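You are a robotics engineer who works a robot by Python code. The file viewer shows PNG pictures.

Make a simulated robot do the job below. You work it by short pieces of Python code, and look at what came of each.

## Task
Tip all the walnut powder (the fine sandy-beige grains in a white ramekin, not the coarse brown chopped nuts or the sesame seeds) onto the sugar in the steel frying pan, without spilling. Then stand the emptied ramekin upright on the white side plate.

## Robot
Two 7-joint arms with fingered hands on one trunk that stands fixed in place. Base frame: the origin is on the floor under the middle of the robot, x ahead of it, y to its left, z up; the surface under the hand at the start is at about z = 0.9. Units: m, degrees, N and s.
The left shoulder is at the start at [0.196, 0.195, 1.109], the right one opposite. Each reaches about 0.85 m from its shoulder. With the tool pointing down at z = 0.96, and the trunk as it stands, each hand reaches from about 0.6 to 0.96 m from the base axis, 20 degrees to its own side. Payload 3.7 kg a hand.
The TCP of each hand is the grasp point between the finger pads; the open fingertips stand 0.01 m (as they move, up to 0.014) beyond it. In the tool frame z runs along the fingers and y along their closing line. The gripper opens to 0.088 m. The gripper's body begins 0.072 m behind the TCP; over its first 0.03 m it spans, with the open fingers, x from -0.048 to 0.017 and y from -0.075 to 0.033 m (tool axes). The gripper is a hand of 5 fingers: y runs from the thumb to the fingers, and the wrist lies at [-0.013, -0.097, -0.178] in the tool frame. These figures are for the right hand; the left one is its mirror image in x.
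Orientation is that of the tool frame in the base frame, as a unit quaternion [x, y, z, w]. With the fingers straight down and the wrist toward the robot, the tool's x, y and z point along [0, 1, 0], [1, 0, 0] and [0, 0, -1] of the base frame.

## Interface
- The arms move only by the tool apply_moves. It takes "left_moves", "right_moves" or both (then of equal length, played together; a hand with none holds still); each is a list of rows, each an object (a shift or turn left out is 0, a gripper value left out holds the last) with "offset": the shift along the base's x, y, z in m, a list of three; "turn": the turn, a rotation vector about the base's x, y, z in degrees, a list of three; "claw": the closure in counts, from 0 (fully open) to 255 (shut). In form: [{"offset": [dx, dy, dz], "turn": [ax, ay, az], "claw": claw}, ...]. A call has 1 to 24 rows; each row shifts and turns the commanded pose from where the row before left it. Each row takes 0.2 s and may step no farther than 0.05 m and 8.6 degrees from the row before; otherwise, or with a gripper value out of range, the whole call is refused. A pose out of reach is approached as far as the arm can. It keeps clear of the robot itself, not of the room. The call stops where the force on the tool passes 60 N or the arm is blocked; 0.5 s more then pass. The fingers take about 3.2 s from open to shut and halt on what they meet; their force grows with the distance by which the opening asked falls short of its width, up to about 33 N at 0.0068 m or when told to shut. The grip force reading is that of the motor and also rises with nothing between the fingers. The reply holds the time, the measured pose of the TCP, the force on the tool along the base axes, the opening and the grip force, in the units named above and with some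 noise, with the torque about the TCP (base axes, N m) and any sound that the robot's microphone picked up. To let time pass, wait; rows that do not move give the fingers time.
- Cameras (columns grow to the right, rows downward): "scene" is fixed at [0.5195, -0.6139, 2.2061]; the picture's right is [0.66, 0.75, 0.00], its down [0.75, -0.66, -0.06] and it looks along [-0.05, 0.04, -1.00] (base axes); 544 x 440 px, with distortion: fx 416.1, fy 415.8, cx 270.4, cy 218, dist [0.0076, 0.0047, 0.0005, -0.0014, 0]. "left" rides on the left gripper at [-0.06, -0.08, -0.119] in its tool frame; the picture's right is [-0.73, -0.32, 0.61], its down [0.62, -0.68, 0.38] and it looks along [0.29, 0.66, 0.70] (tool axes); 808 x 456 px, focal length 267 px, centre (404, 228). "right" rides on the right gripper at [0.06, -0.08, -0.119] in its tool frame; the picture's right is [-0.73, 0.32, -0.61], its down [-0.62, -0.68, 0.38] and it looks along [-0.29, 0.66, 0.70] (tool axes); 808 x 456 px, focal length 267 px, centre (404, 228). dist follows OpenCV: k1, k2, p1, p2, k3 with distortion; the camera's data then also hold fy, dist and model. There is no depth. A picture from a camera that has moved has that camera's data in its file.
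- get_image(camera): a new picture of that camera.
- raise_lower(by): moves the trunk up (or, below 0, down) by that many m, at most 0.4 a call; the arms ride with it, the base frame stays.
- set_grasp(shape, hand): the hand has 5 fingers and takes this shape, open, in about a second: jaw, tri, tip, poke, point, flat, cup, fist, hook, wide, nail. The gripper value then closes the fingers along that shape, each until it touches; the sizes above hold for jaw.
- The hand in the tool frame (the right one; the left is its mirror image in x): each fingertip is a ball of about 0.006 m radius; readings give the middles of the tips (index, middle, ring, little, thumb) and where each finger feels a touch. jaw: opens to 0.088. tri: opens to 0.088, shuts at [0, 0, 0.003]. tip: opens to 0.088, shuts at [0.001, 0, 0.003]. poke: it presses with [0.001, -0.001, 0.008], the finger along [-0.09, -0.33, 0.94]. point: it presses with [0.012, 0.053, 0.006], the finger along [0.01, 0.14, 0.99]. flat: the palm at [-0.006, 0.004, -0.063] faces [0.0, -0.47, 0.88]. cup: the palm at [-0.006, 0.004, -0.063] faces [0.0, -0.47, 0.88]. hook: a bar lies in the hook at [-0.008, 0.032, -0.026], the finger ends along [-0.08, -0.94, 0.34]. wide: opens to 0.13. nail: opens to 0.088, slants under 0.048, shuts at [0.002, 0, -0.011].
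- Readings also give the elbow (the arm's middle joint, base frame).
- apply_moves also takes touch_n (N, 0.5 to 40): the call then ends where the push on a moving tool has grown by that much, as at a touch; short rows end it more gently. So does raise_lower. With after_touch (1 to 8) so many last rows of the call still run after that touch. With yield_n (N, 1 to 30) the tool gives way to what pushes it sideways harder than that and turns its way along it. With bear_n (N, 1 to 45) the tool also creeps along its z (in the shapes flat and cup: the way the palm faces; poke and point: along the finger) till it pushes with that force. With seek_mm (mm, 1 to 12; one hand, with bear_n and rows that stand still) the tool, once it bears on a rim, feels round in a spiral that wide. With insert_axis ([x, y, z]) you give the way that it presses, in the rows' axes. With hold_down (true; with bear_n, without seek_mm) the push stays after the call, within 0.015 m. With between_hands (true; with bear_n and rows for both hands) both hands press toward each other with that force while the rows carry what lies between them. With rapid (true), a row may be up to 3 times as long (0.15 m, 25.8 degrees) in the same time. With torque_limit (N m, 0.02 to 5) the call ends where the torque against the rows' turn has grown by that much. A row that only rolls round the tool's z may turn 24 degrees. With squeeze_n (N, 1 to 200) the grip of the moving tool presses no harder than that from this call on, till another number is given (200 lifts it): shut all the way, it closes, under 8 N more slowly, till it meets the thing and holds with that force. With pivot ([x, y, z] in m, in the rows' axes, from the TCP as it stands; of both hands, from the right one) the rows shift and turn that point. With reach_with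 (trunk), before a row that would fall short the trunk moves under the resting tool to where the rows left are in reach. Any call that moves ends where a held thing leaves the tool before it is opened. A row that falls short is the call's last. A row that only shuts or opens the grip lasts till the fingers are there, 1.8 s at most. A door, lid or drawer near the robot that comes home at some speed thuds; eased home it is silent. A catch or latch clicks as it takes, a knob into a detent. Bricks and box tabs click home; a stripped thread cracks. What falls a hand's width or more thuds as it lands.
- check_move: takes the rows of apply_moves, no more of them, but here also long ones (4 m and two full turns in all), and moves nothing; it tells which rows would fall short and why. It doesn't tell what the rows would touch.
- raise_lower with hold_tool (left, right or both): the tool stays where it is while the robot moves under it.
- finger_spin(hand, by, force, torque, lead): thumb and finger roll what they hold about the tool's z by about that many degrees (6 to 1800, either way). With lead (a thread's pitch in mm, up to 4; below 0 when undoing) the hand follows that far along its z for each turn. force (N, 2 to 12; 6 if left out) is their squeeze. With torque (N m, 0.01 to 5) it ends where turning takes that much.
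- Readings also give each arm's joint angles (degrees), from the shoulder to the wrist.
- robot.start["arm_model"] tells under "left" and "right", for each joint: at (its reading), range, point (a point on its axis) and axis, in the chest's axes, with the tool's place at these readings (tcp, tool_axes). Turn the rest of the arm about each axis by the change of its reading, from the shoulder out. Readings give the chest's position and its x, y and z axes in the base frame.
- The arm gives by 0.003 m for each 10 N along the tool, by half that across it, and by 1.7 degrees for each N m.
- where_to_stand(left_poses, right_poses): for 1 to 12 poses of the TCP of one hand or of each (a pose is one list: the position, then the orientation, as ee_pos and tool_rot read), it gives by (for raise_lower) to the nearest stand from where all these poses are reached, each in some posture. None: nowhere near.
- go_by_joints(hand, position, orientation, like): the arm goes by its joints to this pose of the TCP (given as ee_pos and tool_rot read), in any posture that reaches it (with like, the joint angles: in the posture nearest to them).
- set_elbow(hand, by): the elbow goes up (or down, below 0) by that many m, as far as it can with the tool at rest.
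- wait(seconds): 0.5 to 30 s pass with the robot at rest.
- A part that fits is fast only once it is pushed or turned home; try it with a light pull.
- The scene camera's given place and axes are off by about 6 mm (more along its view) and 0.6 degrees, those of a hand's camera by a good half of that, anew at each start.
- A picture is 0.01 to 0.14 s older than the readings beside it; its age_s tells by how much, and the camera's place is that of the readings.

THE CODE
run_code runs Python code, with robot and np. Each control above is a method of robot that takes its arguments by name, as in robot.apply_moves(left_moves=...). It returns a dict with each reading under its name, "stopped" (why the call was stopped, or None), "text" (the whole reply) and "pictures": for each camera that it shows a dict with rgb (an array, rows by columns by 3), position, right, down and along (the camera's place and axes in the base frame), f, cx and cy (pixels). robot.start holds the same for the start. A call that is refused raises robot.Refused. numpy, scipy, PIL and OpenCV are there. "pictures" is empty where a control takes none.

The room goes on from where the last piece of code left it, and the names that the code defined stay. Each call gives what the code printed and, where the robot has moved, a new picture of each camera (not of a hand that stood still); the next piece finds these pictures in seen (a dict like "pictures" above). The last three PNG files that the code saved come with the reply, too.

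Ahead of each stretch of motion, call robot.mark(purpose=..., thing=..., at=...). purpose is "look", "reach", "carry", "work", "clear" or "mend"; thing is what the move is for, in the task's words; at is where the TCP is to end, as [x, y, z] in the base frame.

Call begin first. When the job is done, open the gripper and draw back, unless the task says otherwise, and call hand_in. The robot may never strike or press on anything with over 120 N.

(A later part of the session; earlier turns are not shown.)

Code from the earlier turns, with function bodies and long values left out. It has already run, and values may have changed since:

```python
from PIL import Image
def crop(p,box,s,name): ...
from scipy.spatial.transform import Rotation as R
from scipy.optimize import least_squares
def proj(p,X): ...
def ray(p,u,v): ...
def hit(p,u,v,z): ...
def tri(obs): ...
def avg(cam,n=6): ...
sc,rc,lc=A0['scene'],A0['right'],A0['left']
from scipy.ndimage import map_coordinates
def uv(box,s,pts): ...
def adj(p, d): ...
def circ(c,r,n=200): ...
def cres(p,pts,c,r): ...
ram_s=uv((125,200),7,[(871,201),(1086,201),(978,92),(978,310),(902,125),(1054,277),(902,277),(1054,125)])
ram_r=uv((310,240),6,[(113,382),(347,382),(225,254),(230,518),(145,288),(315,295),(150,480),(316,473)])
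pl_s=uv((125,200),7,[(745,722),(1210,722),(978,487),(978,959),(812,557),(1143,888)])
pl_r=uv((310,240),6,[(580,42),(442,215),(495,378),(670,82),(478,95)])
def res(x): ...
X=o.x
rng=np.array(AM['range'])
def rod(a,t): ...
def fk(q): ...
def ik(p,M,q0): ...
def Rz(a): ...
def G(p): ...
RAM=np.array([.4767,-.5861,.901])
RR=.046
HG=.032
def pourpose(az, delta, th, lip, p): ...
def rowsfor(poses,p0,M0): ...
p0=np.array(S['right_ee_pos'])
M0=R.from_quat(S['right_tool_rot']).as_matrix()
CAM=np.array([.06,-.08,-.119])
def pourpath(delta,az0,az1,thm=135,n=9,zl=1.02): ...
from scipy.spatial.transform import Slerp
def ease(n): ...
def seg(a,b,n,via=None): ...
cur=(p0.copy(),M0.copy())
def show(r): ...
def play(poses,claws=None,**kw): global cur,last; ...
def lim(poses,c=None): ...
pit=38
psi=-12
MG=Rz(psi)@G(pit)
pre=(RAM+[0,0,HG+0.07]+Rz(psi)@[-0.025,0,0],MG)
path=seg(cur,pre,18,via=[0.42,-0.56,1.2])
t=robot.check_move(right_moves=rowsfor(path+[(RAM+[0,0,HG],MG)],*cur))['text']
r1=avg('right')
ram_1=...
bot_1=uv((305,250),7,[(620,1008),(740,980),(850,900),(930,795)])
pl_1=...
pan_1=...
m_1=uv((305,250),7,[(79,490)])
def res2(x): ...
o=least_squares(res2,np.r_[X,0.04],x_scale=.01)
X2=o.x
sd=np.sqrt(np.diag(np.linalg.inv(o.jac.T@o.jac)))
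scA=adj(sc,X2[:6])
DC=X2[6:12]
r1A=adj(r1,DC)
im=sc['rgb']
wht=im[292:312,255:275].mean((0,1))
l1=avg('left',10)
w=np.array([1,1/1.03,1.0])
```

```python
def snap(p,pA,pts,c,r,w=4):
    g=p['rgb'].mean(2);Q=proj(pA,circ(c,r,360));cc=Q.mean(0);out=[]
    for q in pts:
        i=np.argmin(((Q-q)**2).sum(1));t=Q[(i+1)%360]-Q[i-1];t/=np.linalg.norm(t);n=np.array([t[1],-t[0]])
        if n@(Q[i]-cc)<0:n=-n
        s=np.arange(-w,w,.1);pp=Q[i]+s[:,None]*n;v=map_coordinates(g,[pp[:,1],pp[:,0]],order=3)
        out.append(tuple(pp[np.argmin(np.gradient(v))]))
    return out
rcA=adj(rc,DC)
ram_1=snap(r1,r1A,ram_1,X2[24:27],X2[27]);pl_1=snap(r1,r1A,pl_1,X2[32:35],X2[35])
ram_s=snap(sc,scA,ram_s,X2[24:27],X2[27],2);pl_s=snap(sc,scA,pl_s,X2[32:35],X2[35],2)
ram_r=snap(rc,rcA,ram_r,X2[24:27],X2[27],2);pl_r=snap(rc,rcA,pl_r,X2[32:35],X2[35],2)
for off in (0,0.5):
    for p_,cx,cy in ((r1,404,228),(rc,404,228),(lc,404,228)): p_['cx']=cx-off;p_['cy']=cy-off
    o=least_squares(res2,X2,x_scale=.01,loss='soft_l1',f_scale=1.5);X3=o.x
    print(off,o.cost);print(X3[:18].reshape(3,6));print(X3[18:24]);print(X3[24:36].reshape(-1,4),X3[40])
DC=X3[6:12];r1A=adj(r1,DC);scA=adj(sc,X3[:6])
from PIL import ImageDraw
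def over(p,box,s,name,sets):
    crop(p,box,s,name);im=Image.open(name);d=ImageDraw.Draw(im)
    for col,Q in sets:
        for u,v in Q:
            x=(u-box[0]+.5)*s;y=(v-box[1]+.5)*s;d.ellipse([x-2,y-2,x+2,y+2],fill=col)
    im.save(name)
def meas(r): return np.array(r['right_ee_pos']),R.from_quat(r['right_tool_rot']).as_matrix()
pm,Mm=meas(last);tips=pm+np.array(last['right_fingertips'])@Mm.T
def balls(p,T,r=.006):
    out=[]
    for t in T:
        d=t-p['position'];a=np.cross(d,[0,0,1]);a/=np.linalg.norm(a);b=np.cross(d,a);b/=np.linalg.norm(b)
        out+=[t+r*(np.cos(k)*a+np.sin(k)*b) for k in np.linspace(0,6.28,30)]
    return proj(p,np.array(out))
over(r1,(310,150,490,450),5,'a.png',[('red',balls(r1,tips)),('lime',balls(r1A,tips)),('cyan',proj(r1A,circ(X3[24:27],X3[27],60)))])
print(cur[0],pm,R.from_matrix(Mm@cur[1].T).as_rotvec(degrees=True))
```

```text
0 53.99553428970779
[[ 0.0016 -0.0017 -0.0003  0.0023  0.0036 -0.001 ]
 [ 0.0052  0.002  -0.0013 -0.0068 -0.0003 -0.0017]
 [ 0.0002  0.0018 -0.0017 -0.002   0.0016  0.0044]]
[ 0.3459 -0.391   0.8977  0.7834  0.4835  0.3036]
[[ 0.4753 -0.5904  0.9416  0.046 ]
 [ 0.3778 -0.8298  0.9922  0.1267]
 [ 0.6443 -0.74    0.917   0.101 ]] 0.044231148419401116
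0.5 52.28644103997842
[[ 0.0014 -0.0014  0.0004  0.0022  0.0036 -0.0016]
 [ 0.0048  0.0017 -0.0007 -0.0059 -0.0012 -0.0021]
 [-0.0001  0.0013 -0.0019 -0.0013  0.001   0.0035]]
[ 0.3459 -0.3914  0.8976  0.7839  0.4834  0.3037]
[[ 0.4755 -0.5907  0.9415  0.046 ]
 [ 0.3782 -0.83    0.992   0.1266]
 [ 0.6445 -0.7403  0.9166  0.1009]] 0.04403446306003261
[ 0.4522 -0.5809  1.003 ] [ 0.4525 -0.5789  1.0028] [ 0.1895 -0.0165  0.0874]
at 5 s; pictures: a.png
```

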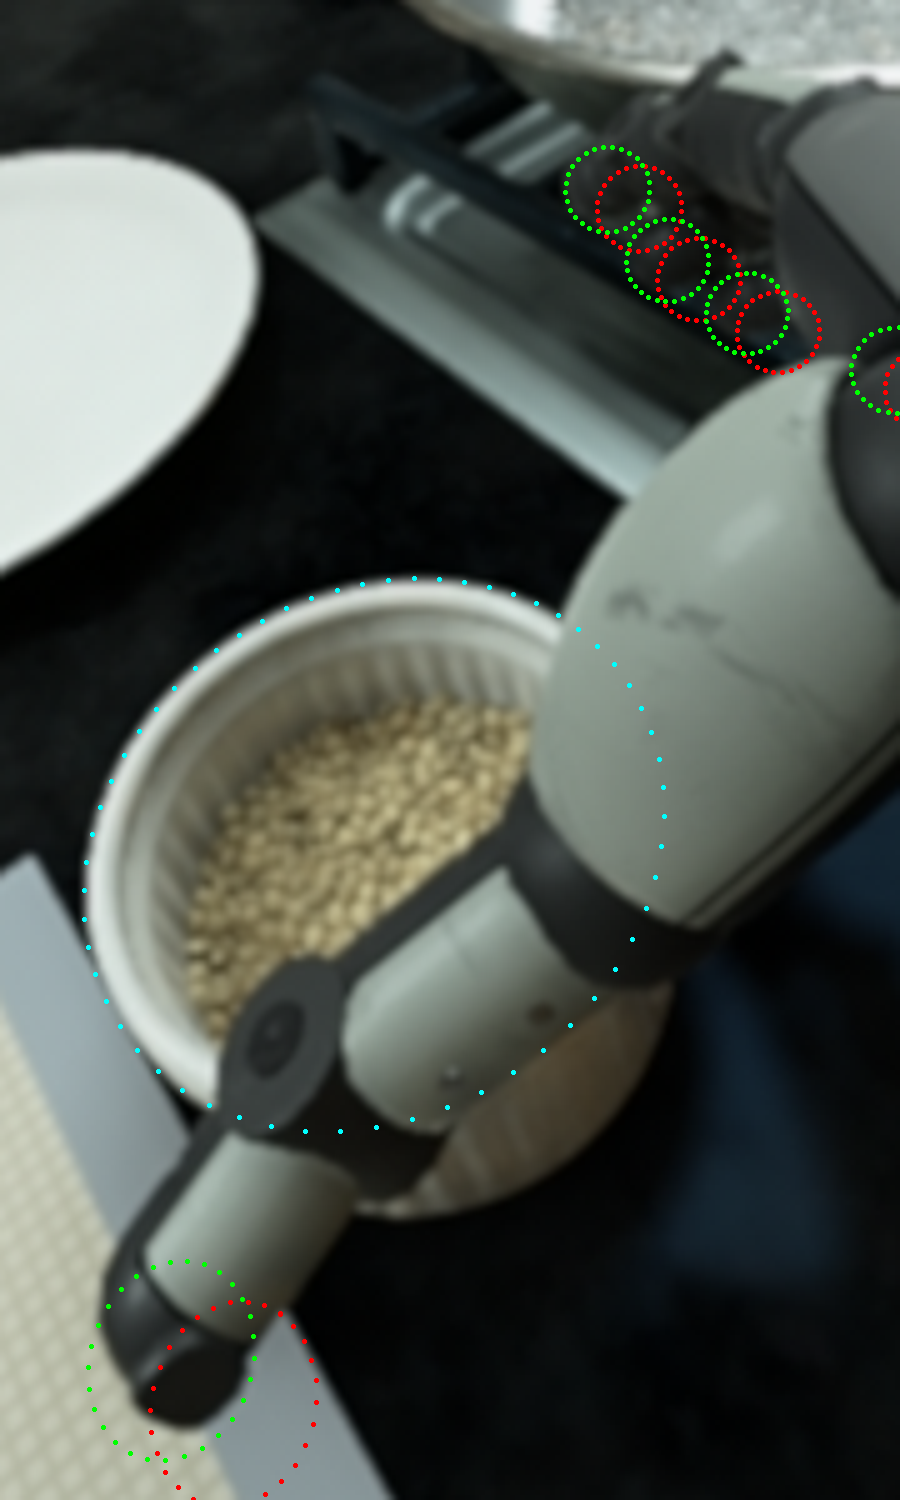

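```python
RAM=np.array([.4755,-.5903,.899]);PAN=np.array([.378,-.829,.993]);PLATE=np.array([.6445,-.740,.906])
gp=np.array([RAM[0],RAM[1]-0.001,0.930])+Rz(psi)@[0.004,0,0]
path=seg(cur,(gp,MG),9,via=gp+Rz(psi)@[-0.008,0,0.035])
robot.mark(purpose='reach',thing='white ramekin of walnut powder',at=[float(v) for v in gp])
play(path,claws=[0,0,0,8,16,24,32,38,44])
crop(last['pictures']['right'],(250,130,530,420),4,'a.png')
```

```text
time_s: 7.3
right_ee_pos: [0.4801, -0.5911, 0.933]
right_tool_rot: [0.895, -0.092, 0.434, 0.043]
right_ft_force: [-0.7, 2.1, 2.5]
right_wrist_torque: [0.07, 0.02, 0.04]
right_opening: 0.1088
right_finger_force: 0.0
right_shape: wide
right_fingertips: [[0.0038, 0.0576, -0.0028], [-0.0088, 0.0577, -0.0022], [-0.0235, 0.0562, -0.0026], [-0.0358, 0.053, -0.0197], [0.0013, -0.0594, -0.0045]]
right_touch: [-, -, -, -, [-0.0025, -0.0443, -0.0251]]
right_joint angles: [123.0, 120.1, -107.7, 130.4, 17.3, -65.1, 152.4]
right_elbow: [0.0543, -0.4946, 1.0906]
right joints allow a turn about the tool's z of: [70.0, -80.0]
trunk travel left (down, up): [-0.134, 0.281]
chest position: [0.1788, 0.0004, 1.1189]
Traceback (most recent call last):
  File "code11", line 7, in <module>
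    crop(last['pictures']['right'],(250,130,530,420),4,'a.png')
         ~~~~~~~~~~~~~~~~^^^^^^^^^
KeyError: 'right'
at 7 s; pictures: scene, right
```

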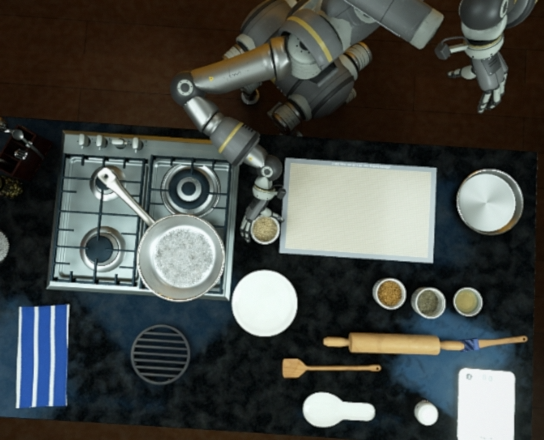

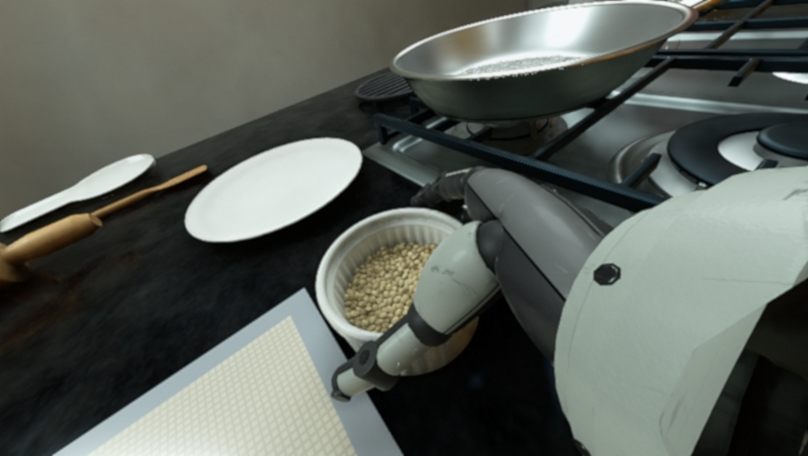

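```python
def cam(n=4):
    p=avg('right',n);p['cx']-=.5;p['cy']-=.5;return adj(p,DC)
r2=cam()
pm,Mm=meas(last);tips=pm+np.array(last['right_fingertips'])@Mm.T
over(r2,(300,150,510,420),5,'a.png',[('lime',balls(r2,tips)),('cyan',proj(r2,circ(X3[24:27],X3[27],60))),('yellow',proj(r2,circ([*X3[24:26],.8986],.044,60))),('red',proj(r2,pm+Mm@[-0.0025,-0.0443,-0.0251]))])
def tool_hit(p,pose,u,v,x):
    o=pose[1].T@(p['position']-pose[0]);d=pose[1].T@ray(p,u,v);return o+d*(x-o[0])/d[0]
rcA=adj(rc,DC)
for x in (0.005,0.008):
    print('jaw open IP',tool_hit(rcA,(p0,M0),365,331,x),'now',tool_hit(r2,(pm,Mm),366,358,x))
print('MCP jaw',tool_hit(rcA,(p0,M0),412,315,0.01),'now',tool_hit(r2,(pm,Mm),422,330,0.01))
crop(avg('scene',3),(225,175,305,255),12,'b.png')
```

```text
jaw open IP [ 0.005  -0.0391 -0.0146] now [ 0.005  -0.0519 -0.0198]
jaw open IP [ 0.008  -0.0415 -0.0211] now [ 0.008  -0.0536 -0.0257]
MCP jaw [ 0.01   -0.0406 -0.0541] now [ 0.01   -0.0475 -0.0567]
at 7 s; pictures: a.png, b.png
```

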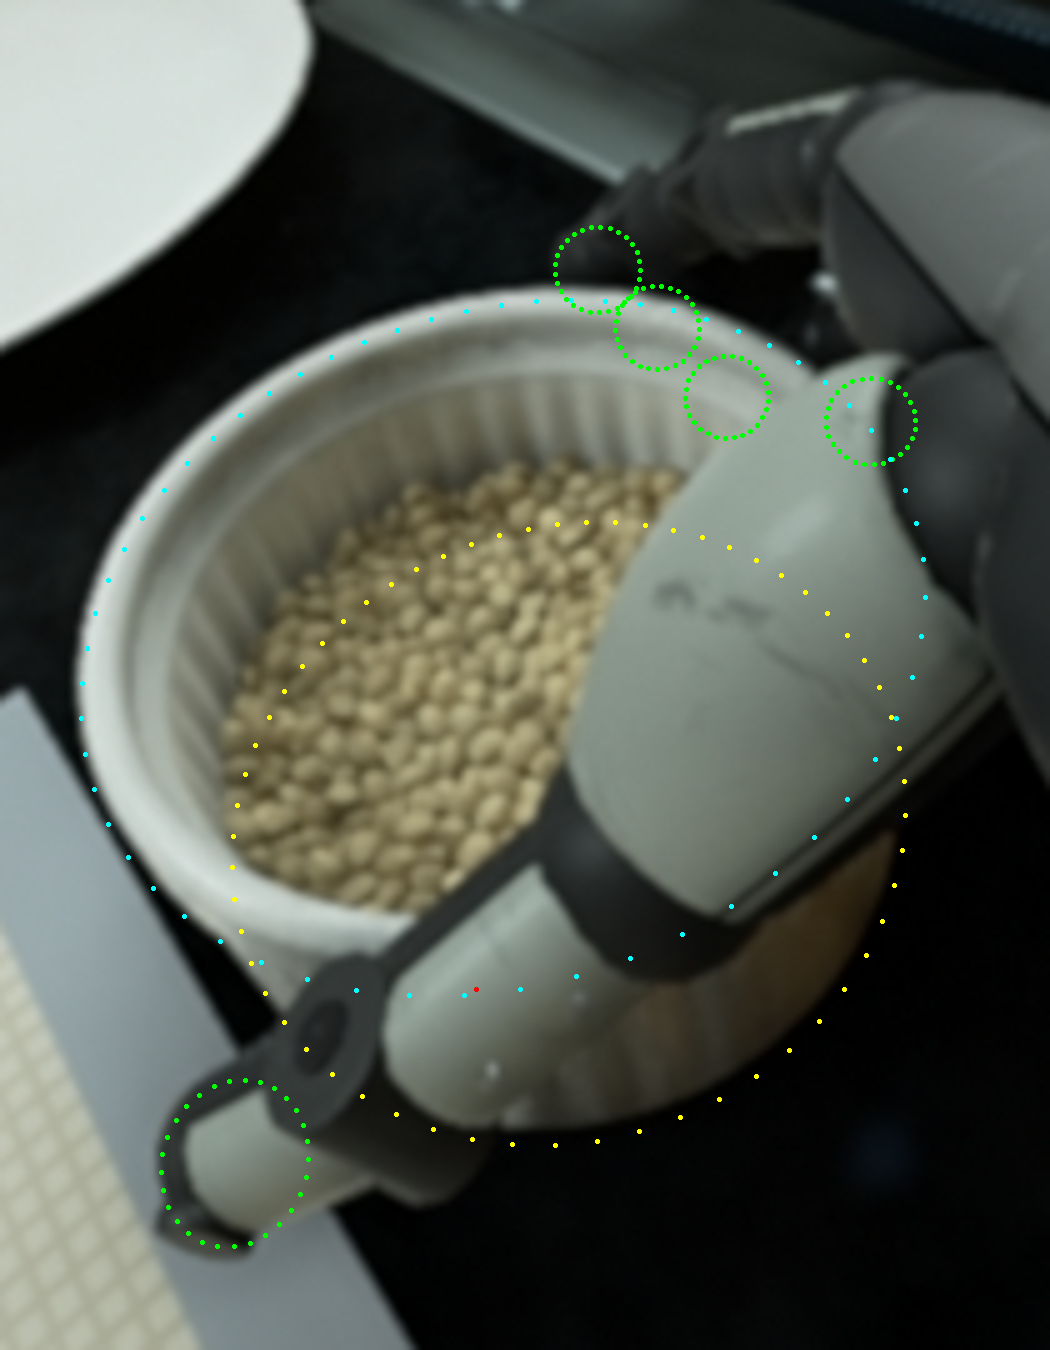

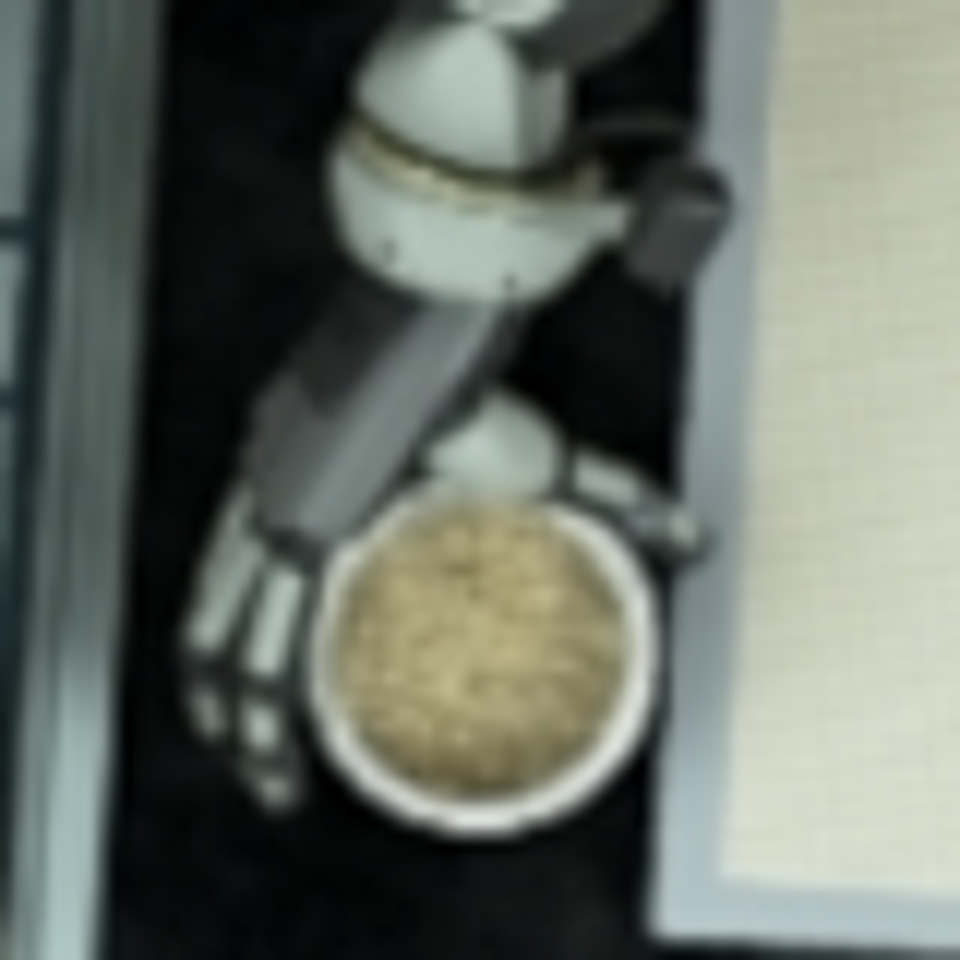

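```python
def fitrim(p,c,pts,r=.046,z=None):
    pts=snap(p,p,pts,c,r,6)
    o=least_squares(lambda y:cres(p,pts,y,r),c,x_scale=.01);return o.x,o.fun.round(1)
rp=uv((300,150),5,[(78,690),(100,560),(180,440),(300,350),(420,305),(560,286),(700,310),(790,355),(110,820),(200,915)])
c2,e=fitrim(r2,X3[24:27],rp);print(c2,e)
GR=R.from_euler('x',-8,degrees=True).as_matrix()@G(pit)
MG=Rz(psi)@GR
gp=np.array([c2[0],c2[1],0.9255])+Rz(psi)@[0.002,0.0035,0]
print(gp,(gp+np.array(last['right_fingertips'])@MG.T))
path=seg(cur,(gp,MG),4,via=gp+Rz(psi)@[-0.002,0.004,0.006])
if np.linalg.norm(c2[:2]-RAM[:2])<0.006:
    robot.mark(purpose='reach',thing='white ramekin of walnut powder',at=[float(v) for v in gp])
    play(path,claws=[30,28,28,28])
```

```text
[ 0.4764 -0.5921  0.9425] [ 0.6 -0.1 -0.5 -0.4 -0.5 -0.2  0.3  0.4  1.3 -1.3]
[ 0.4791 -0.5891  0.9255] [[ 0.4675 -0.6443  0.9382]
 [ 0.4601 -0.6442  0.928 ]
 [ 0.4509 -0.6424  0.9166]
 [ 0.431  -0.6348  0.917 ]
 [ 0.4888 -0.5305  0.921 ]]
time_s: 8.6
right_ee_pos: [0.4773, -0.5873, 0.927]
right_tool_rot: [0.896, -0.062, 0.427, 0.107]
right_ft_force: [-0.8, 0.8, 0.3]
right_wrist_torque: [0.03, 0.02, 0.0]
right_opening: 0.1167
right_finger_force: 0.1
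right_shape: wide
right_fingertips: [[0.0046, 0.0632, -0.0067], [-0.009, 0.0639, -0.0062], [-0.0224, 0.0647, -0.0093], [-0.0366, 0.06, -0.0265], [0.0, -0.0648, -0.0079]]
right_touch: [-, -, -, -, [-0.0016, -0.0301, -0.0405]]
right_joint angles: [123.0, 118.9, -112.2, 132.0, 6.4, -69.8, 154.5]
right_elbow: [0.0622, -0.5, 1.0885]
right joints allow a turn about the tool's z of: [60.0, -90.0]
trunk travel left (down, up): [-0.134, 0.281]
chest position: [0.1804, 0.0, 1.1191]
at 9 s; pictures: scene, right
```

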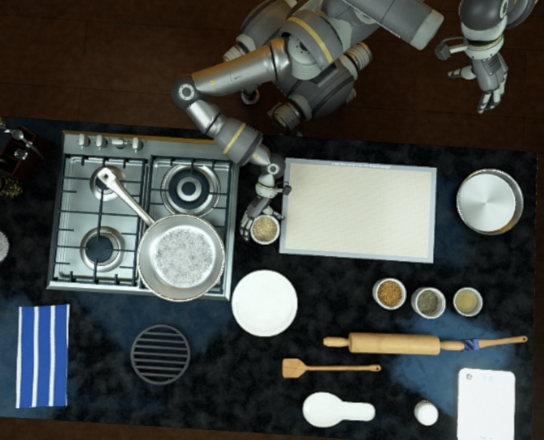

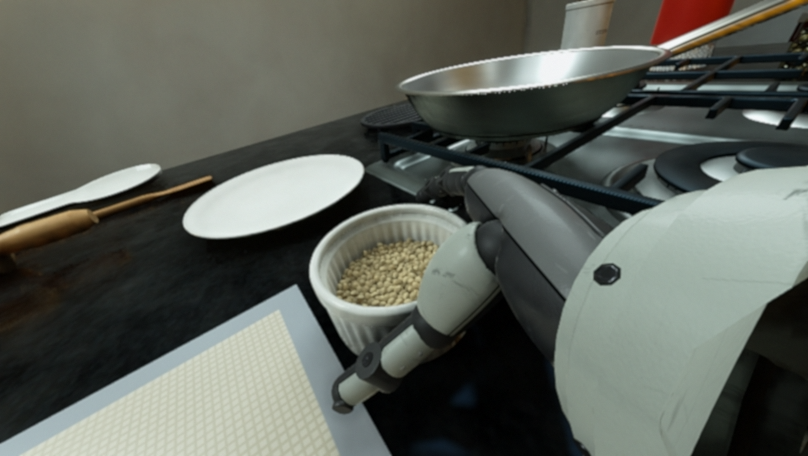

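```python
r3=cam()
rp=[(309,268),(315,248),(330,230),(350,216),(375,207),(405,203),(435,207),(455,215),(315,290),(335,308),(360,316)]
c3,e=fitrim(r3,c2,rp);c3,e=fitrim(r3,c3,rp);print(c3,e)
over(r3,(290,150,510,420),4,'a.png',[('cyan',proj(r3,circ(c3,.046,60)))])
GR=R.from_euler('x',-4,degrees=True).as_matrix()@G(54)
MG=Rz(psi)@GR
OFF=np.array([0.008,0.003,-0.014])  # TCP from rim centre, ramekin frame
gp=np.array([c3[0],c3[1],0.9435])+Rz(psi)@OFF
def pourpose(az,delta,th,lip):
    B=Rz(az)@R.from_euler('y',th,degrees=True).as_matrix()
    return np.array(lip)+B@(Rz(-delta)@OFF-[RR,0,0]), B@Rz(-delta)@GR
qn=np.array(last['right_joint angles'])
for delta in (0,-15):
  for az0,az1 in [(-10,25),(-10,40),(0,55),(-10,55)]:
    pp=[]
    for th in np.linspace(0,135,10):
        az=az0+(az1-az0)*th/135
        lip=PAN+[0,0.01,0]; lip[2]=np.interp(th,[0,60,95,135],[1.07,1.015,1.015,1.04])
        pp.append(pourpose(az,delta,th,lip))
    q=qn;Q=[];E=[];W=[]
    for a in pp:
        q,e=ik(*a,q);Q.append(q);E.append(e);W.append(fk(q)[2])
    Q=np.array(Q);W=np.array(W)
    marg=np.minimum(Q-rng[:,0],rng[:,1]-Q).min(0)
    t=robot.check_move(right_moves=rowsfor([(gp,MG),(gp+[0,0,.12],MG)]+pp,*cur))['text'].split('\n')[0]
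    cm=pp[-1][0]+pp[-1][1]@CAM
    print(delta,az0,az1,'err',round(max(E),2),'marg',marg.round(),'travel',np.abs(np.diff(Q,axis=0)).sum(0).round(),'wr',W[-1,5].round(2),'cam',cm.round(3),np.linalg.norm((cm-PAN)[:2]).round(3))
    print('     ',t[:200])
```

```text
[ 0.4761 -0.5951  0.9426] [ 0.6 -0.1 -0.1 -0.4 -0.1  0.1  0.   0.1 -0.3  0.4 -0.3]
0 -10 25 err 0.0 marg [48. 21. 70. 55. 97. 28. 93.] travel [120.  27.  54.  28.  28.  30.  48.] wr [ 0.5  -0.64  1.07] cam [ 0.449 -0.685  1.003] 0.161
      every row is in reach
0 -10 40 err 0.0 marg [48. 21. 70. 53. 96. 30. 93.] travel [92. 22. 43. 35. 52. 27. 51.] wr [ 0.45 -0.61  1.07] cam [ 0.412 -0.671  1.003] 0.162
      every row is in reach
0 0 55 err 0.0 marg [ 42.  23.  70.  43.  89.  39. 113.] travel [63. 16. 33. 39. 76. 20. 41.] wr [ 0.4  -0.6   1.07] cam [ 0.372 -0.667  1.003] 0.162
      every row is in reach
0 -10 55 err 0.0 marg [48. 21. 70. 43. 94. 39. 93.] travel [62. 19. 38. 44. 73. 19. 58.] wr [ 0.4  -0.6   1.07] cam [ 0.372 -0.667  1.003] 0.162
      every row is in reach
-15 -10 25 err 0.0 marg [ 39.  22.  70.  53.  85.  28. 120.] travel [140.  34.  62.  36.  31.  32.  38.] wr [ 0.53 -0.66  1.08] cam [ 0.466 -0.684  1.02 ] 0.17
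      every row is in reach
-15 -10 40 err 0.0 marg [ 39.  22.  70.  58.  83.  30. 120.] travel [116.  31.  55.  45.  45.  30.  46.] wr [ 0.49 -0.63  1.08] cam [ 0.428 -0.665  1.02 ] 0.171
      every row is in reach
-15 0 55 err 0.0 marg [ 33.  26.  70.  48.  76.  35. 140.] travel [90. 23. 45. 53. 70. 21. 42.] wr [ 0.43 -0.6   1.08] cam [ 0.387 -0.657  1.02 ] 0.172
      every row is in reach
-15 -10 55 err 0.0 marg [ 39.  22.  70.  48.  82.  35. 120.] travel [88. 28. 52. 58. 66. 28. 56.] wr [ 0.43 -0.6   1.08] cam [ 0.387 -0.657  1.02 ] 0.172
      every row is in reach
at 9 s; pictures: scene, a.png
```

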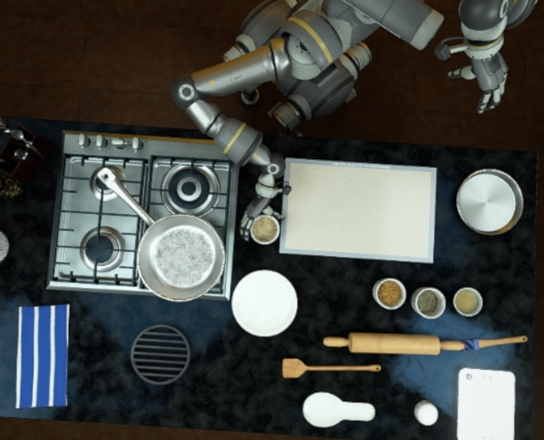

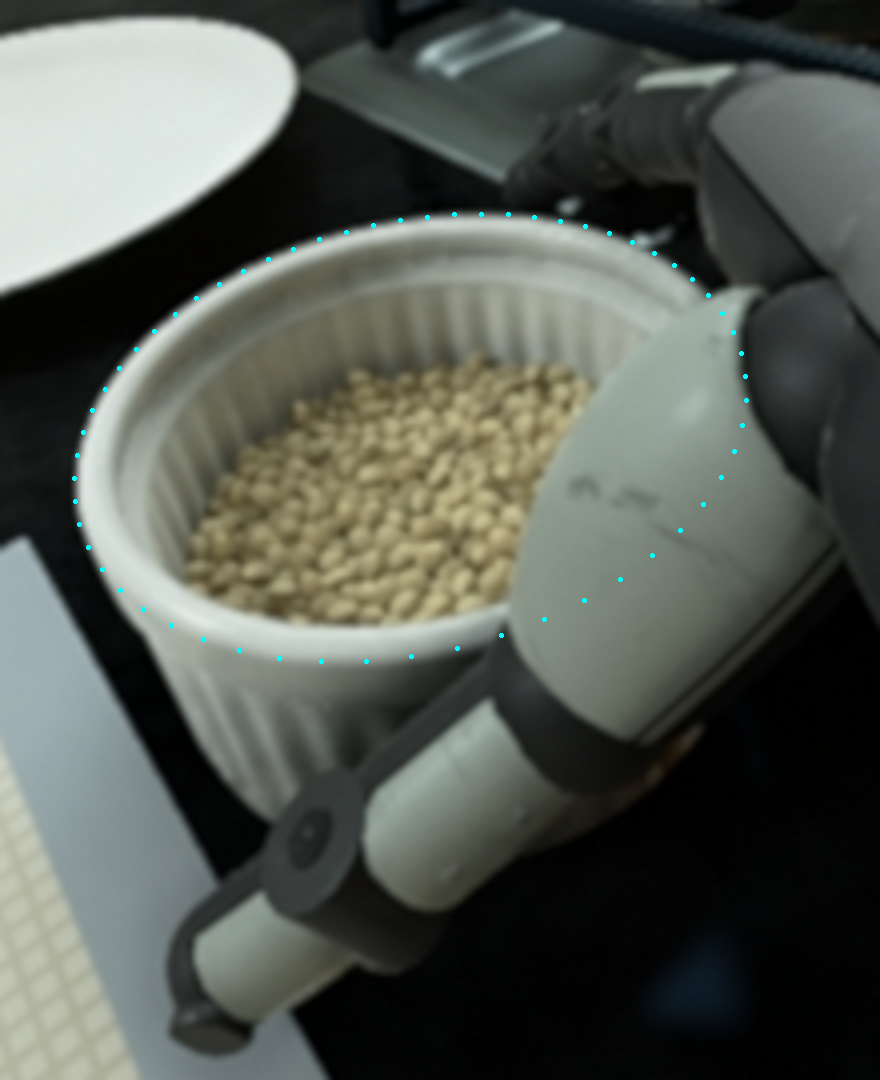

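```python
GR=R.from_euler('x',-3,degrees=True).as_matrix()@G(56)
MG=Rz(psi)@GR
OFF=np.array([0.009,0.005,-0.013])
gp=np.array([c3[0],c3[1],0.943])+Rz(psi)@OFF
path=seg(cur,(gp,MG),5,via=(cur[0]+gp)/2+[-0.002,0.001,0.002]);print(lim(path))
robot.mark(purpose='reach',thing='white ramekin of walnut powder',at=[float(v) for v in gp])
play(path)
r4=cam()
pm,Mm=meas(last);tips=pm+np.array(last['right_fingertips'])@Mm.T
print((tips-c3)@Rz(psi))
over(r4,(290,150,510,420),4,'a.png',[('cyan',proj(r4,circ(c3,.046,60))),('lime',balls(r4,tips))])
```

```text
(np.float64(0.0023164951978125936), np.float64(4.900589721791755))
time_s: 10.0
right_ee_pos: [0.4848, -0.5916, 0.9309]
right_tool_rot: [0.952, -0.09, 0.288, 0.055]
right_ft_force: [0.8, 0.1, -0.1]
right_wrist_torque: [0.02, 0.0, -0.01]
right_opening: 0.1167
right_finger_force: 0.1
right_shape: wide
right_fingertips: [[0.0046, 0.0632, -0.0067], [-0.009, 0.0639, -0.0062], [-0.0224, 0.0647, -0.0093], [-0.0366, 0.06, -0.0265], [0.0, -0.0648, -0.0079]]
right_joint angles: [120.9, 112.9, -98.9, 126.8, 33.6, -78.9, 134.9]
right_elbow: [0.096, -0.5119, 1.1034]
right joints allow a turn about the tool's z of: [60.0, -360.0]
trunk travel left (down, up): [-0.134, 0.281]
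chest position: [0.1806, 0.0, 1.1191]
[[ 0.0081 -0.0574 -0.0002]
 [-0.0029 -0.0586 -0.0082]
 [-0.0157 -0.0597 -0.013 ]
 [-0.0371 -0.0548 -0.007 ]
 [ 0.003   0.0703 -0.0085]]
at 10 s; pictures: scene, right, a.png
```

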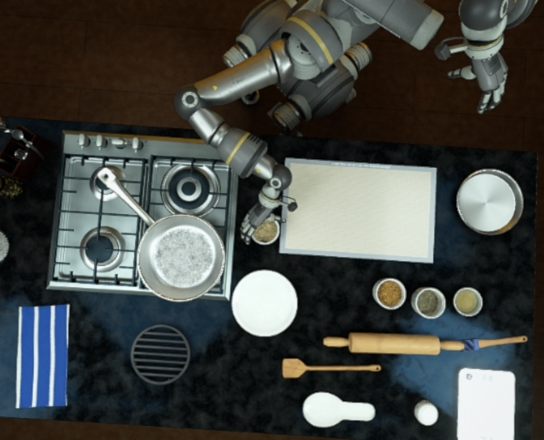

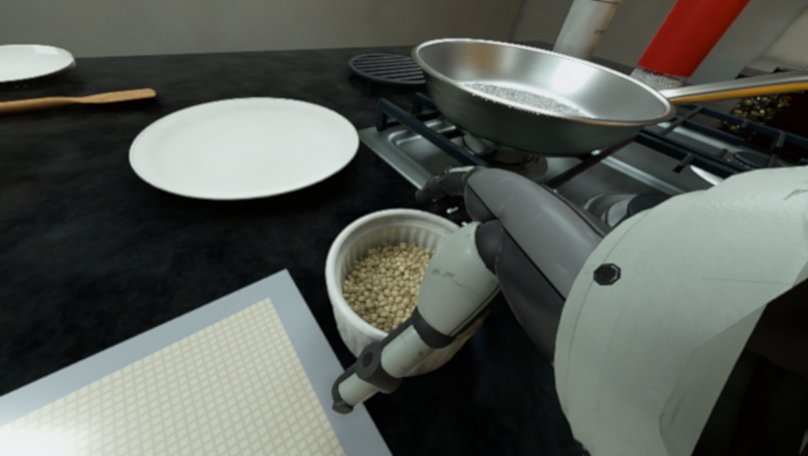

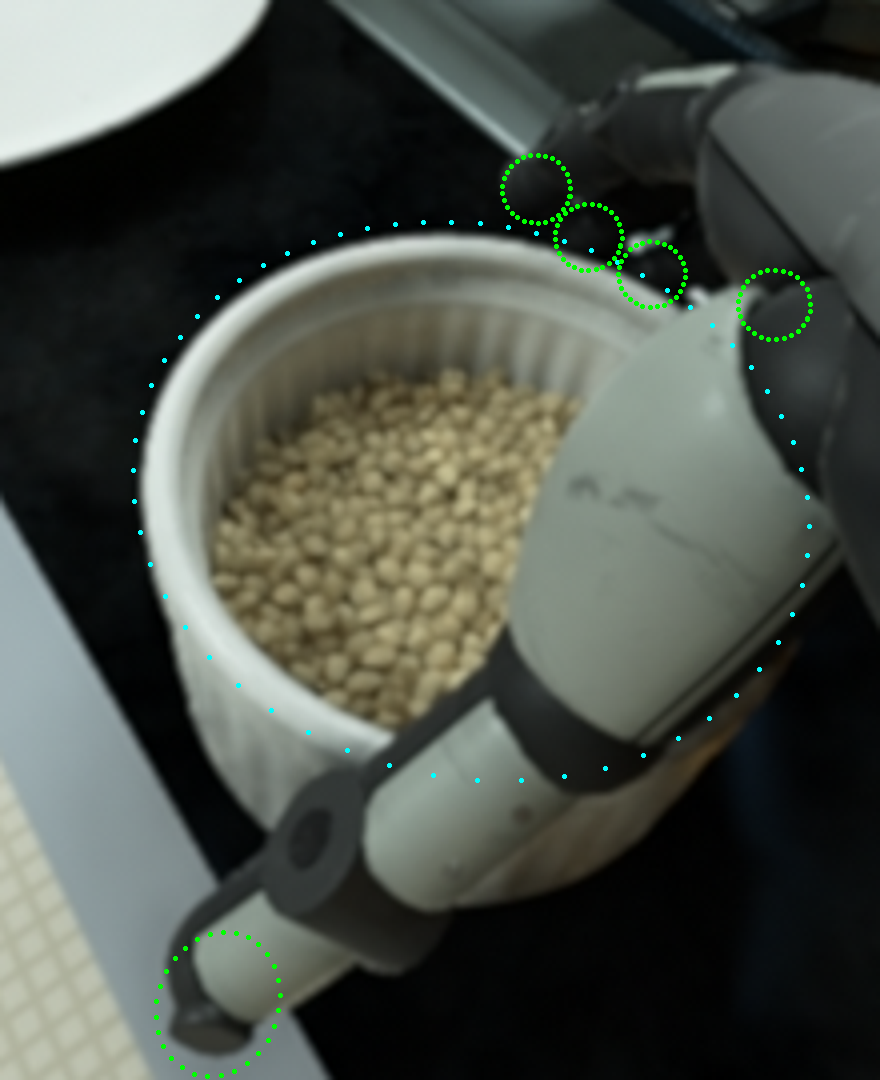

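```python
gp=gp+[-0.001,0,-0.0035]
robot.mark(purpose='reach',thing='white ramekin of walnut powder',at=[float(v) for v in gp])
play([(gp,MG),(gp,MG),(gp,MG),(gp,MG)],claws=[36,255,None,None],squeeze_n=16)
rp=[(326,272),(331,248),(345,227),(365,214),(395,208),(425,211),(450,221),(335,300),(350,318),(375,334)]
r5=cam();c5,e=fitrim(r5,c3,rp);c5,e=fitrim(r5,c5,rp);print(c5,e)
pm,Mm=meas(last);tips=pm+np.array(last['right_fingertips'])@Mm.T
print((tips-c5)@Rz(psi))
print([None if t is None else ((pm+Mm@np.array(t)-c5)@Rz(psi)).round(4) for t in last.get('right_touch',[])] if not isinstance(last.get('right_touch'),str) else last['right_touch'])
over(r5,(290,150,510,420),4,'a.png',[('cyan',proj(r5,circ(c5,.046,60))),('lime',balls(r5,tips))])
```

```text
time_s: 12.9
right_ee_pos: [0.4823, -0.591, 0.931]
right_tool_rot: [0.952, -0.088, 0.289, 0.055]
right_ft_force: [-1.1, 0.5, 5.5]
right_mean force: [-1.39, -0.46, 5.37]
right_wrist_torque: [0.01, 0.03, 0.01]
right_opening: 0.0983
right_finger_force: 15.9
right_shape: wide
right_fingertips: [[0.0059, 0.0517, 0.0008], [-0.009, 0.044, 0.003], [-0.0253, 0.0423, 0.0], [-0.0359, 0.0424, -0.0126], [0.0019, -0.0568, -0.003]]
right_touch: [[0.0051, 0.0422, -0.0114], [-0.0088, 0.0404, 0.003], [-0.022, 0.0392, 0.0005], -, [-0.0019, -0.0443, -0.0223]]
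right_joint angles: [120.8, 113.1, -99.0, 126.9, 33.2, -78.6, 135.1]
right_elbow: [0.0946, -0.512, 1.1014]
right joints allow a turn about the tool's z of: [60.0, -360.0]
trunk travel left (down, up): [-0.134, 0.281]
chest position: [0.18, 0.0005, 1.1192]
[ 0.4779 -0.5976  0.9366] [ 0.8  1.3  0.7  0.3 -0.5  2.  -2.9 -3.4 -2.   3.8]
[[ 0.0087 -0.0441 -0.0002]
 [-0.0024 -0.037  -0.0108]
 [-0.0176 -0.0358 -0.0175]
 [-0.0335 -0.0358 -0.013 ]
 [ 0.0023  0.0643 -0.0051]]
[array([ 0.0011, -0.0341,  0.0089]), array([-0.0023, -0.0334, -0.0109]), array([-0.0147, -0.0326, -0.0162]), None, array([-0.0115,  0.0524,  0.0094])]
at 13 s; pictures: scene, right, a.png
```

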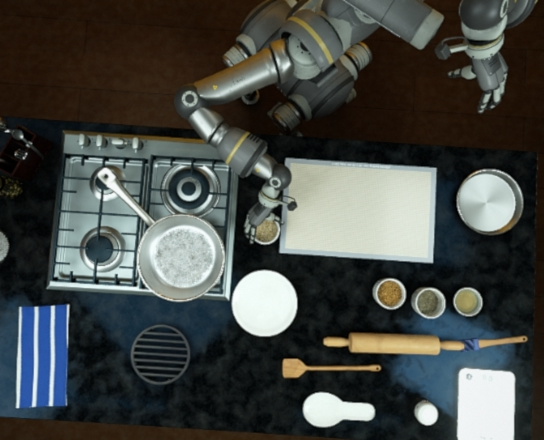

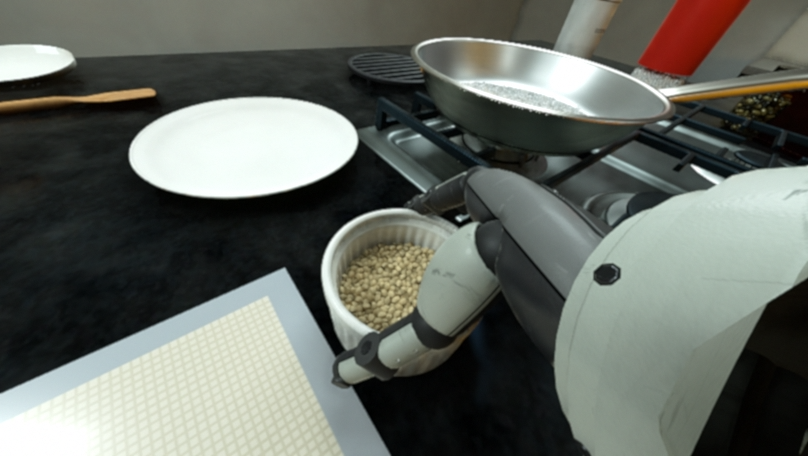

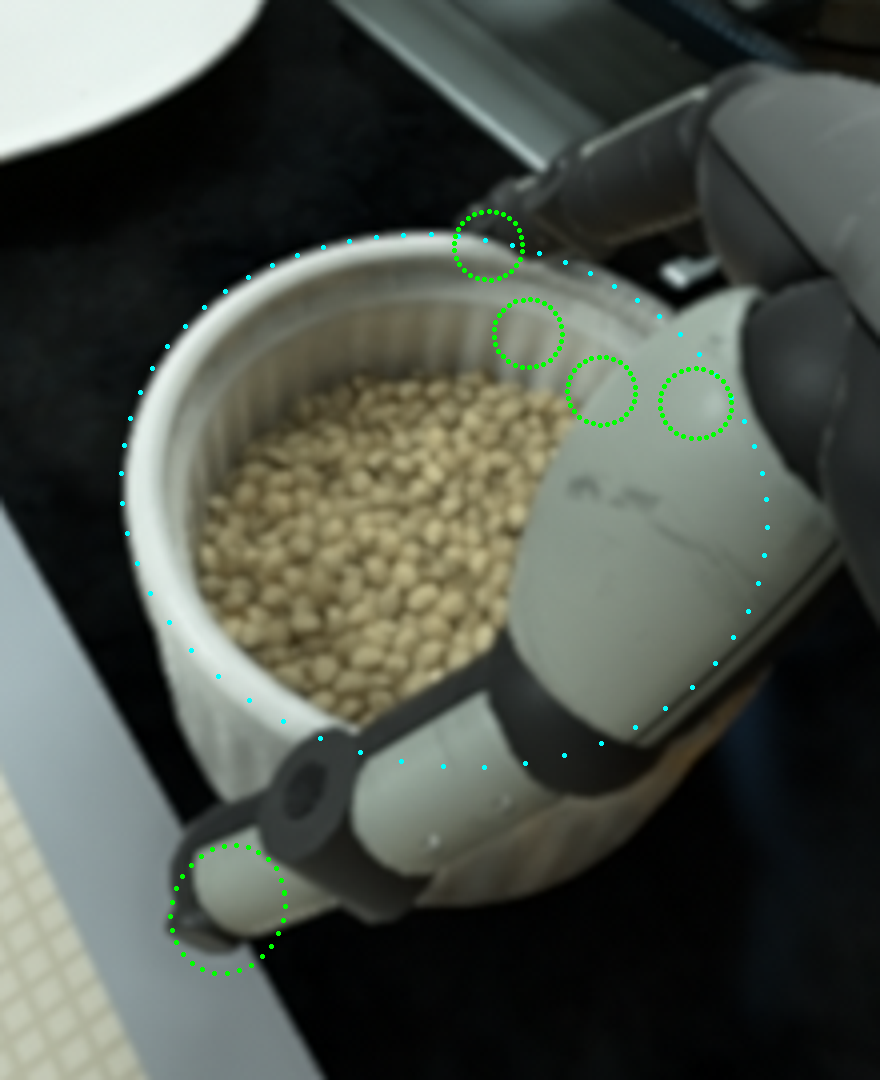

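```python
def toolcam(p,r=None):
    # fixed camera model in the tool frame
    q=dict(p);q.update(TC);return q
TC=dict(position=Mm.T@(r5['position']-pm),right=Mm.T@r5['right'],down=Mm.T@r5['down'],along=Mm.T@r5['along'])
print(TC)
p_gr,M_gr=pm.copy(),Mm.copy()
up=gp+[0,0,0.045]
robot.mark(purpose='carry',thing='white ramekin of walnut powder',at=[0.34,-0.82,1.05])
play(seg(cur,(up,MG),7))
r6=cam()
a=np.concatenate([r5['rgb'][170:410,300:510],r6['rgb'][170:410,300:510]],1);crop(a,(0,0,420,240),4,'a.png')
```

```text
{'position': array([ 0.0574, -0.0799, -0.1218]), 'right': array([-0.7259,  0.3245, -0.6065]), 'down': array([-0.6227, -0.6845,  0.3791]), 'along': array([-0.2921,  0.6529,  0.6988])}
time_s: 14.8
right_ee_pos: [0.486, -0.5908, 0.9718]
right_tool_rot: [0.952, -0.088, 0.289, 0.053]
right_ft_force: [0.0, 0.3, -1.8]
right_wrist_torque: [-0.01, 0.0, 0.02]
right_opening: 0.1002
right_finger_force: 15.9
right_shape: wide
right_fingertips: [[0.005, 0.0502, 0.0024], [-0.0103, 0.0433, 0.0039], [-0.0242, 0.0423, 0.0011], [-0.0359, 0.0424, -0.0126], [-0.0001, -0.0587, -0.0042]]
right_touch: [[0.0059, 0.0423, -0.0111], [-0.0098, 0.0399, 0.0041], [-0.022, 0.0382, 0.0012], -, [-0.0028, -0.0442, -0.0229]]
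right_joint angles: [124.5, 113.0, -93.9, 127.0, 38.4, -83.6, 128.8]
right_elbow: [0.0934, -0.5106, 1.1014]
right joints allow a turn about the tool's z of: [60.0, -360.0]
trunk travel left (down, up): [-0.134, 0.281]
chest position: [0.1788, -0.0007, 1.1209]
at 15 s; pictures: scene, right, a.png
```

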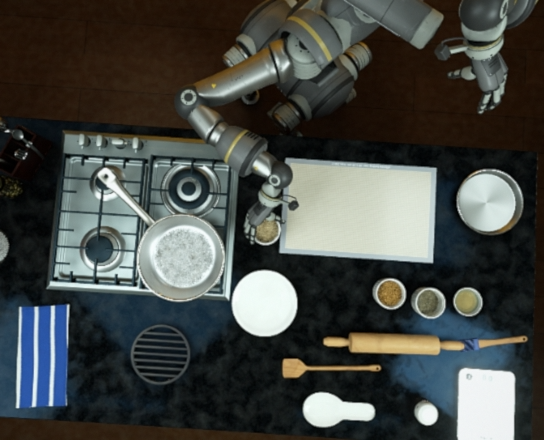

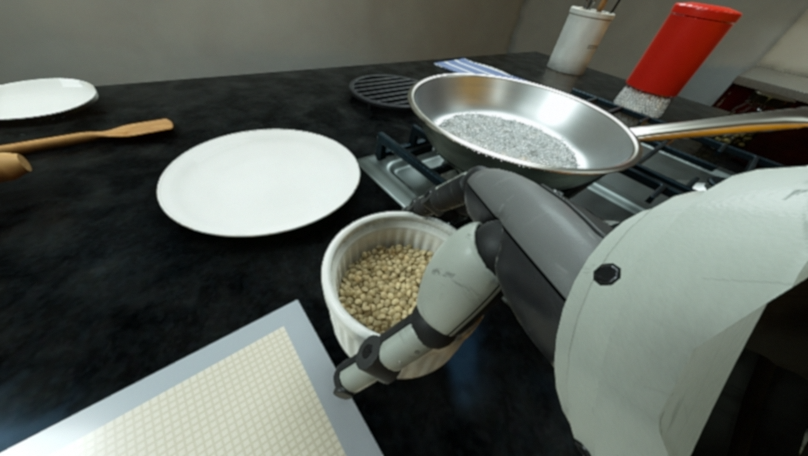

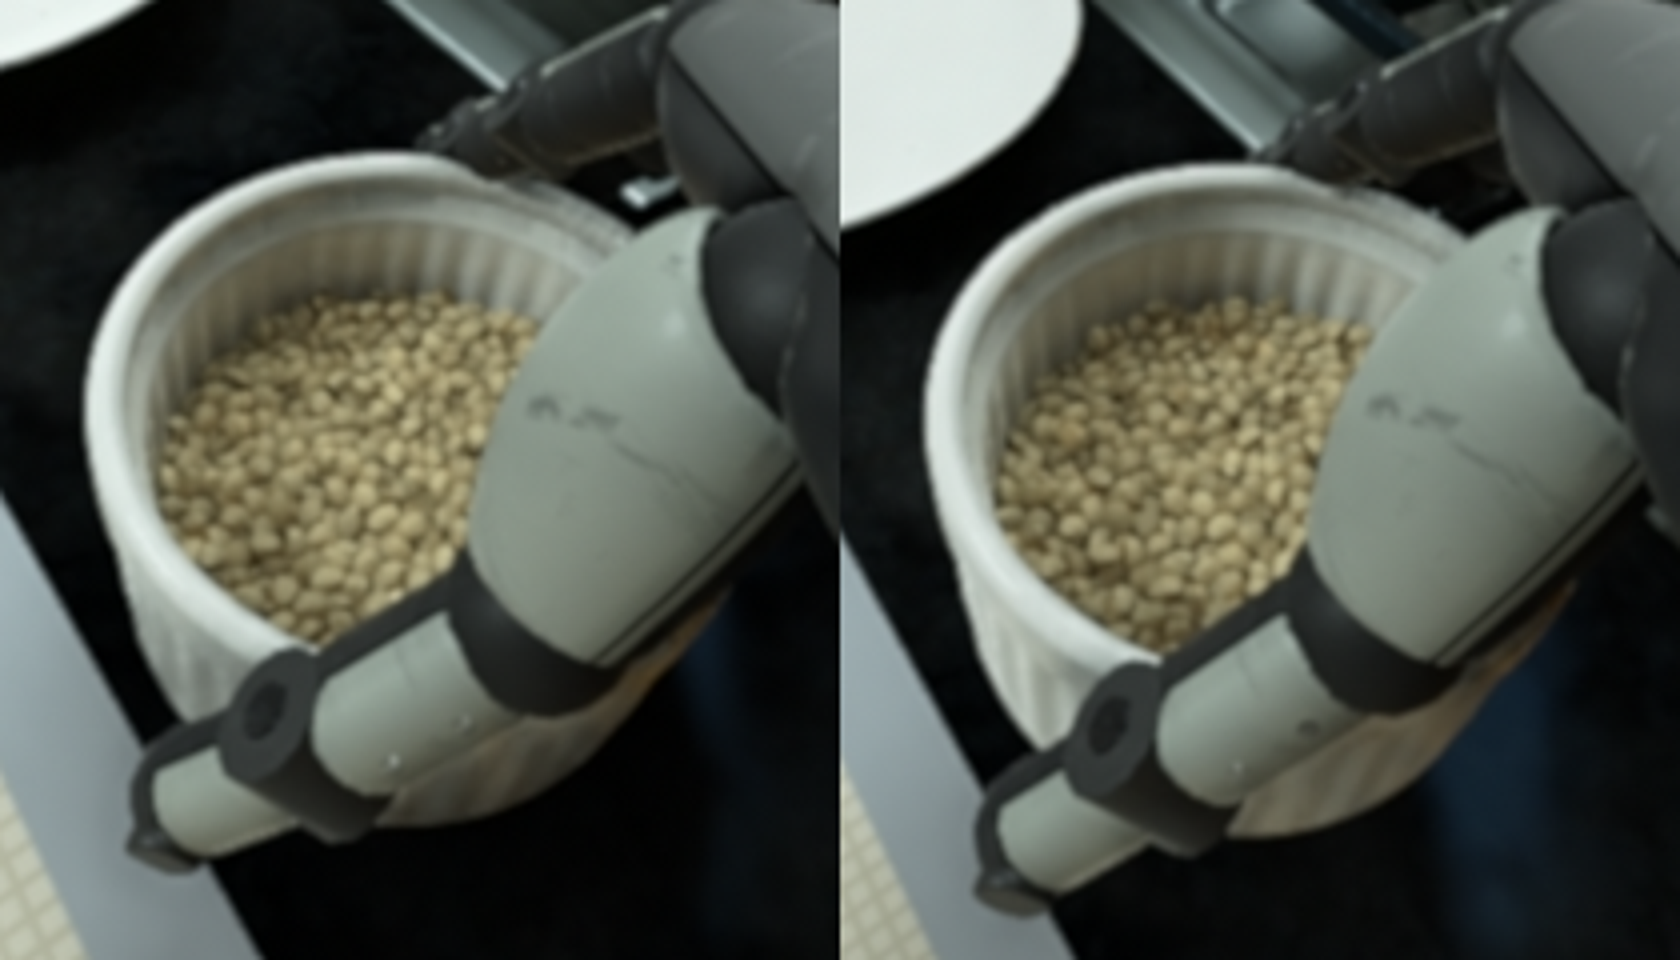

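```python
w=robot.wait(seconds=1.5);show(w)
r7=cam()
def edgepts(p,seeds,cc,w=3):
    g=p['rgb'].mean(2);out=[]
    for q in seeds:
        n=np.array(q,float)-cc;n/=np.linalg.norm(n);s=np.arange(-w,w,.05);pp=np.array(q)+s[:,None]*n
        v=map_coordinates(g,[pp[:,1],pp[:,0]],order=3);out.append(pp[np.argmin(np.gradient(v))])
    return np.array(out)
seeds=[(321,272),(323,257),(330,243),(342,229),(358,218),(378,212),(398,210)]
sb=[(405,379),(425,376),(445,364),(335,330),(343,348)]
for p in (r5,r6,r7): print(edgepts(p,seeds,[395,280],4).round(1).tolist(),edgepts(p,sb,[405,300],4).round(1).tolist())
a=np.concatenate([r6['rgb'][170:410,300:510],r7['rgb'][170:410,300:510]],1);crop(a,(0,0,420,240),4,'a.png')
```

```text
time_s: 16.3
right_ee_pos: [0.4852, -0.5916, 0.9731]
right_tool_rot: [0.951, -0.09, 0.29, 0.054]
right_ft_force: [0.4, 0.7, -1.9]
right_mean force: [0.07, 0.19, -2.33]
right_wrist_torque: [-0.01, -0.04, 0.01]
right_opening: 0.0995
right_finger_force: 16.2
right_shape: wide
right_fingertips: [[0.005, 0.0502, 0.0024], [-0.0091, 0.0426, 0.0038], [-0.0231, 0.0423, 0.0004], [-0.0359, 0.0424, -0.0126], [0.0005, -0.0592, -0.0037]]
right_touch: [[0.006, 0.0425, -0.0103], [-0.0088, 0.0403, 0.0035], [-0.0219, 0.0385, 0.0009], -, [-0.003, -0.0453, -0.0223]]
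right_joint angles: [124.4, 113.1, -93.9, 127.0, 38.4, -83.6, 128.8]
right_elbow: [0.0934, -0.5106, 1.1014]
trunk travel left (down, up): [-0.134, 0.281]
chest position: [0.1783, -0.0007, 1.1211]
[[320.8, 272.0], [322.7, 256.9], [328.7, 242.3], [340.7, 227.8], [357.2, 216.6], [377.4, 209.7], [398.1, 207.7]] [[405.0, 376.2], [424.0, 372.3], [443.5, 361.5], [334.4, 330.3], [343.7, 347.4]]
[[320.7, 272.0], [323.0, 257.0], [329.7, 242.8], [341.9, 228.9], [358.4, 218.6], [378.1, 212.2], [398.0, 210.6]] [[405.0, 378.7], [424.6, 374.5], [444.4, 363.1], [333.6, 330.6], [342.3, 348.5]]
[[320.8, 272.0], [322.9, 257.0], [329.4, 242.7], [341.7, 228.7], [358.1, 218.2], [378.0, 211.8], [398.0, 210.1]] [[405.0, 378.3], [424.5, 374.2], [444.1, 362.5], [332.7, 331.0], [341.8, 348.9]]
at 16 s; pictures: scene, a.png
```

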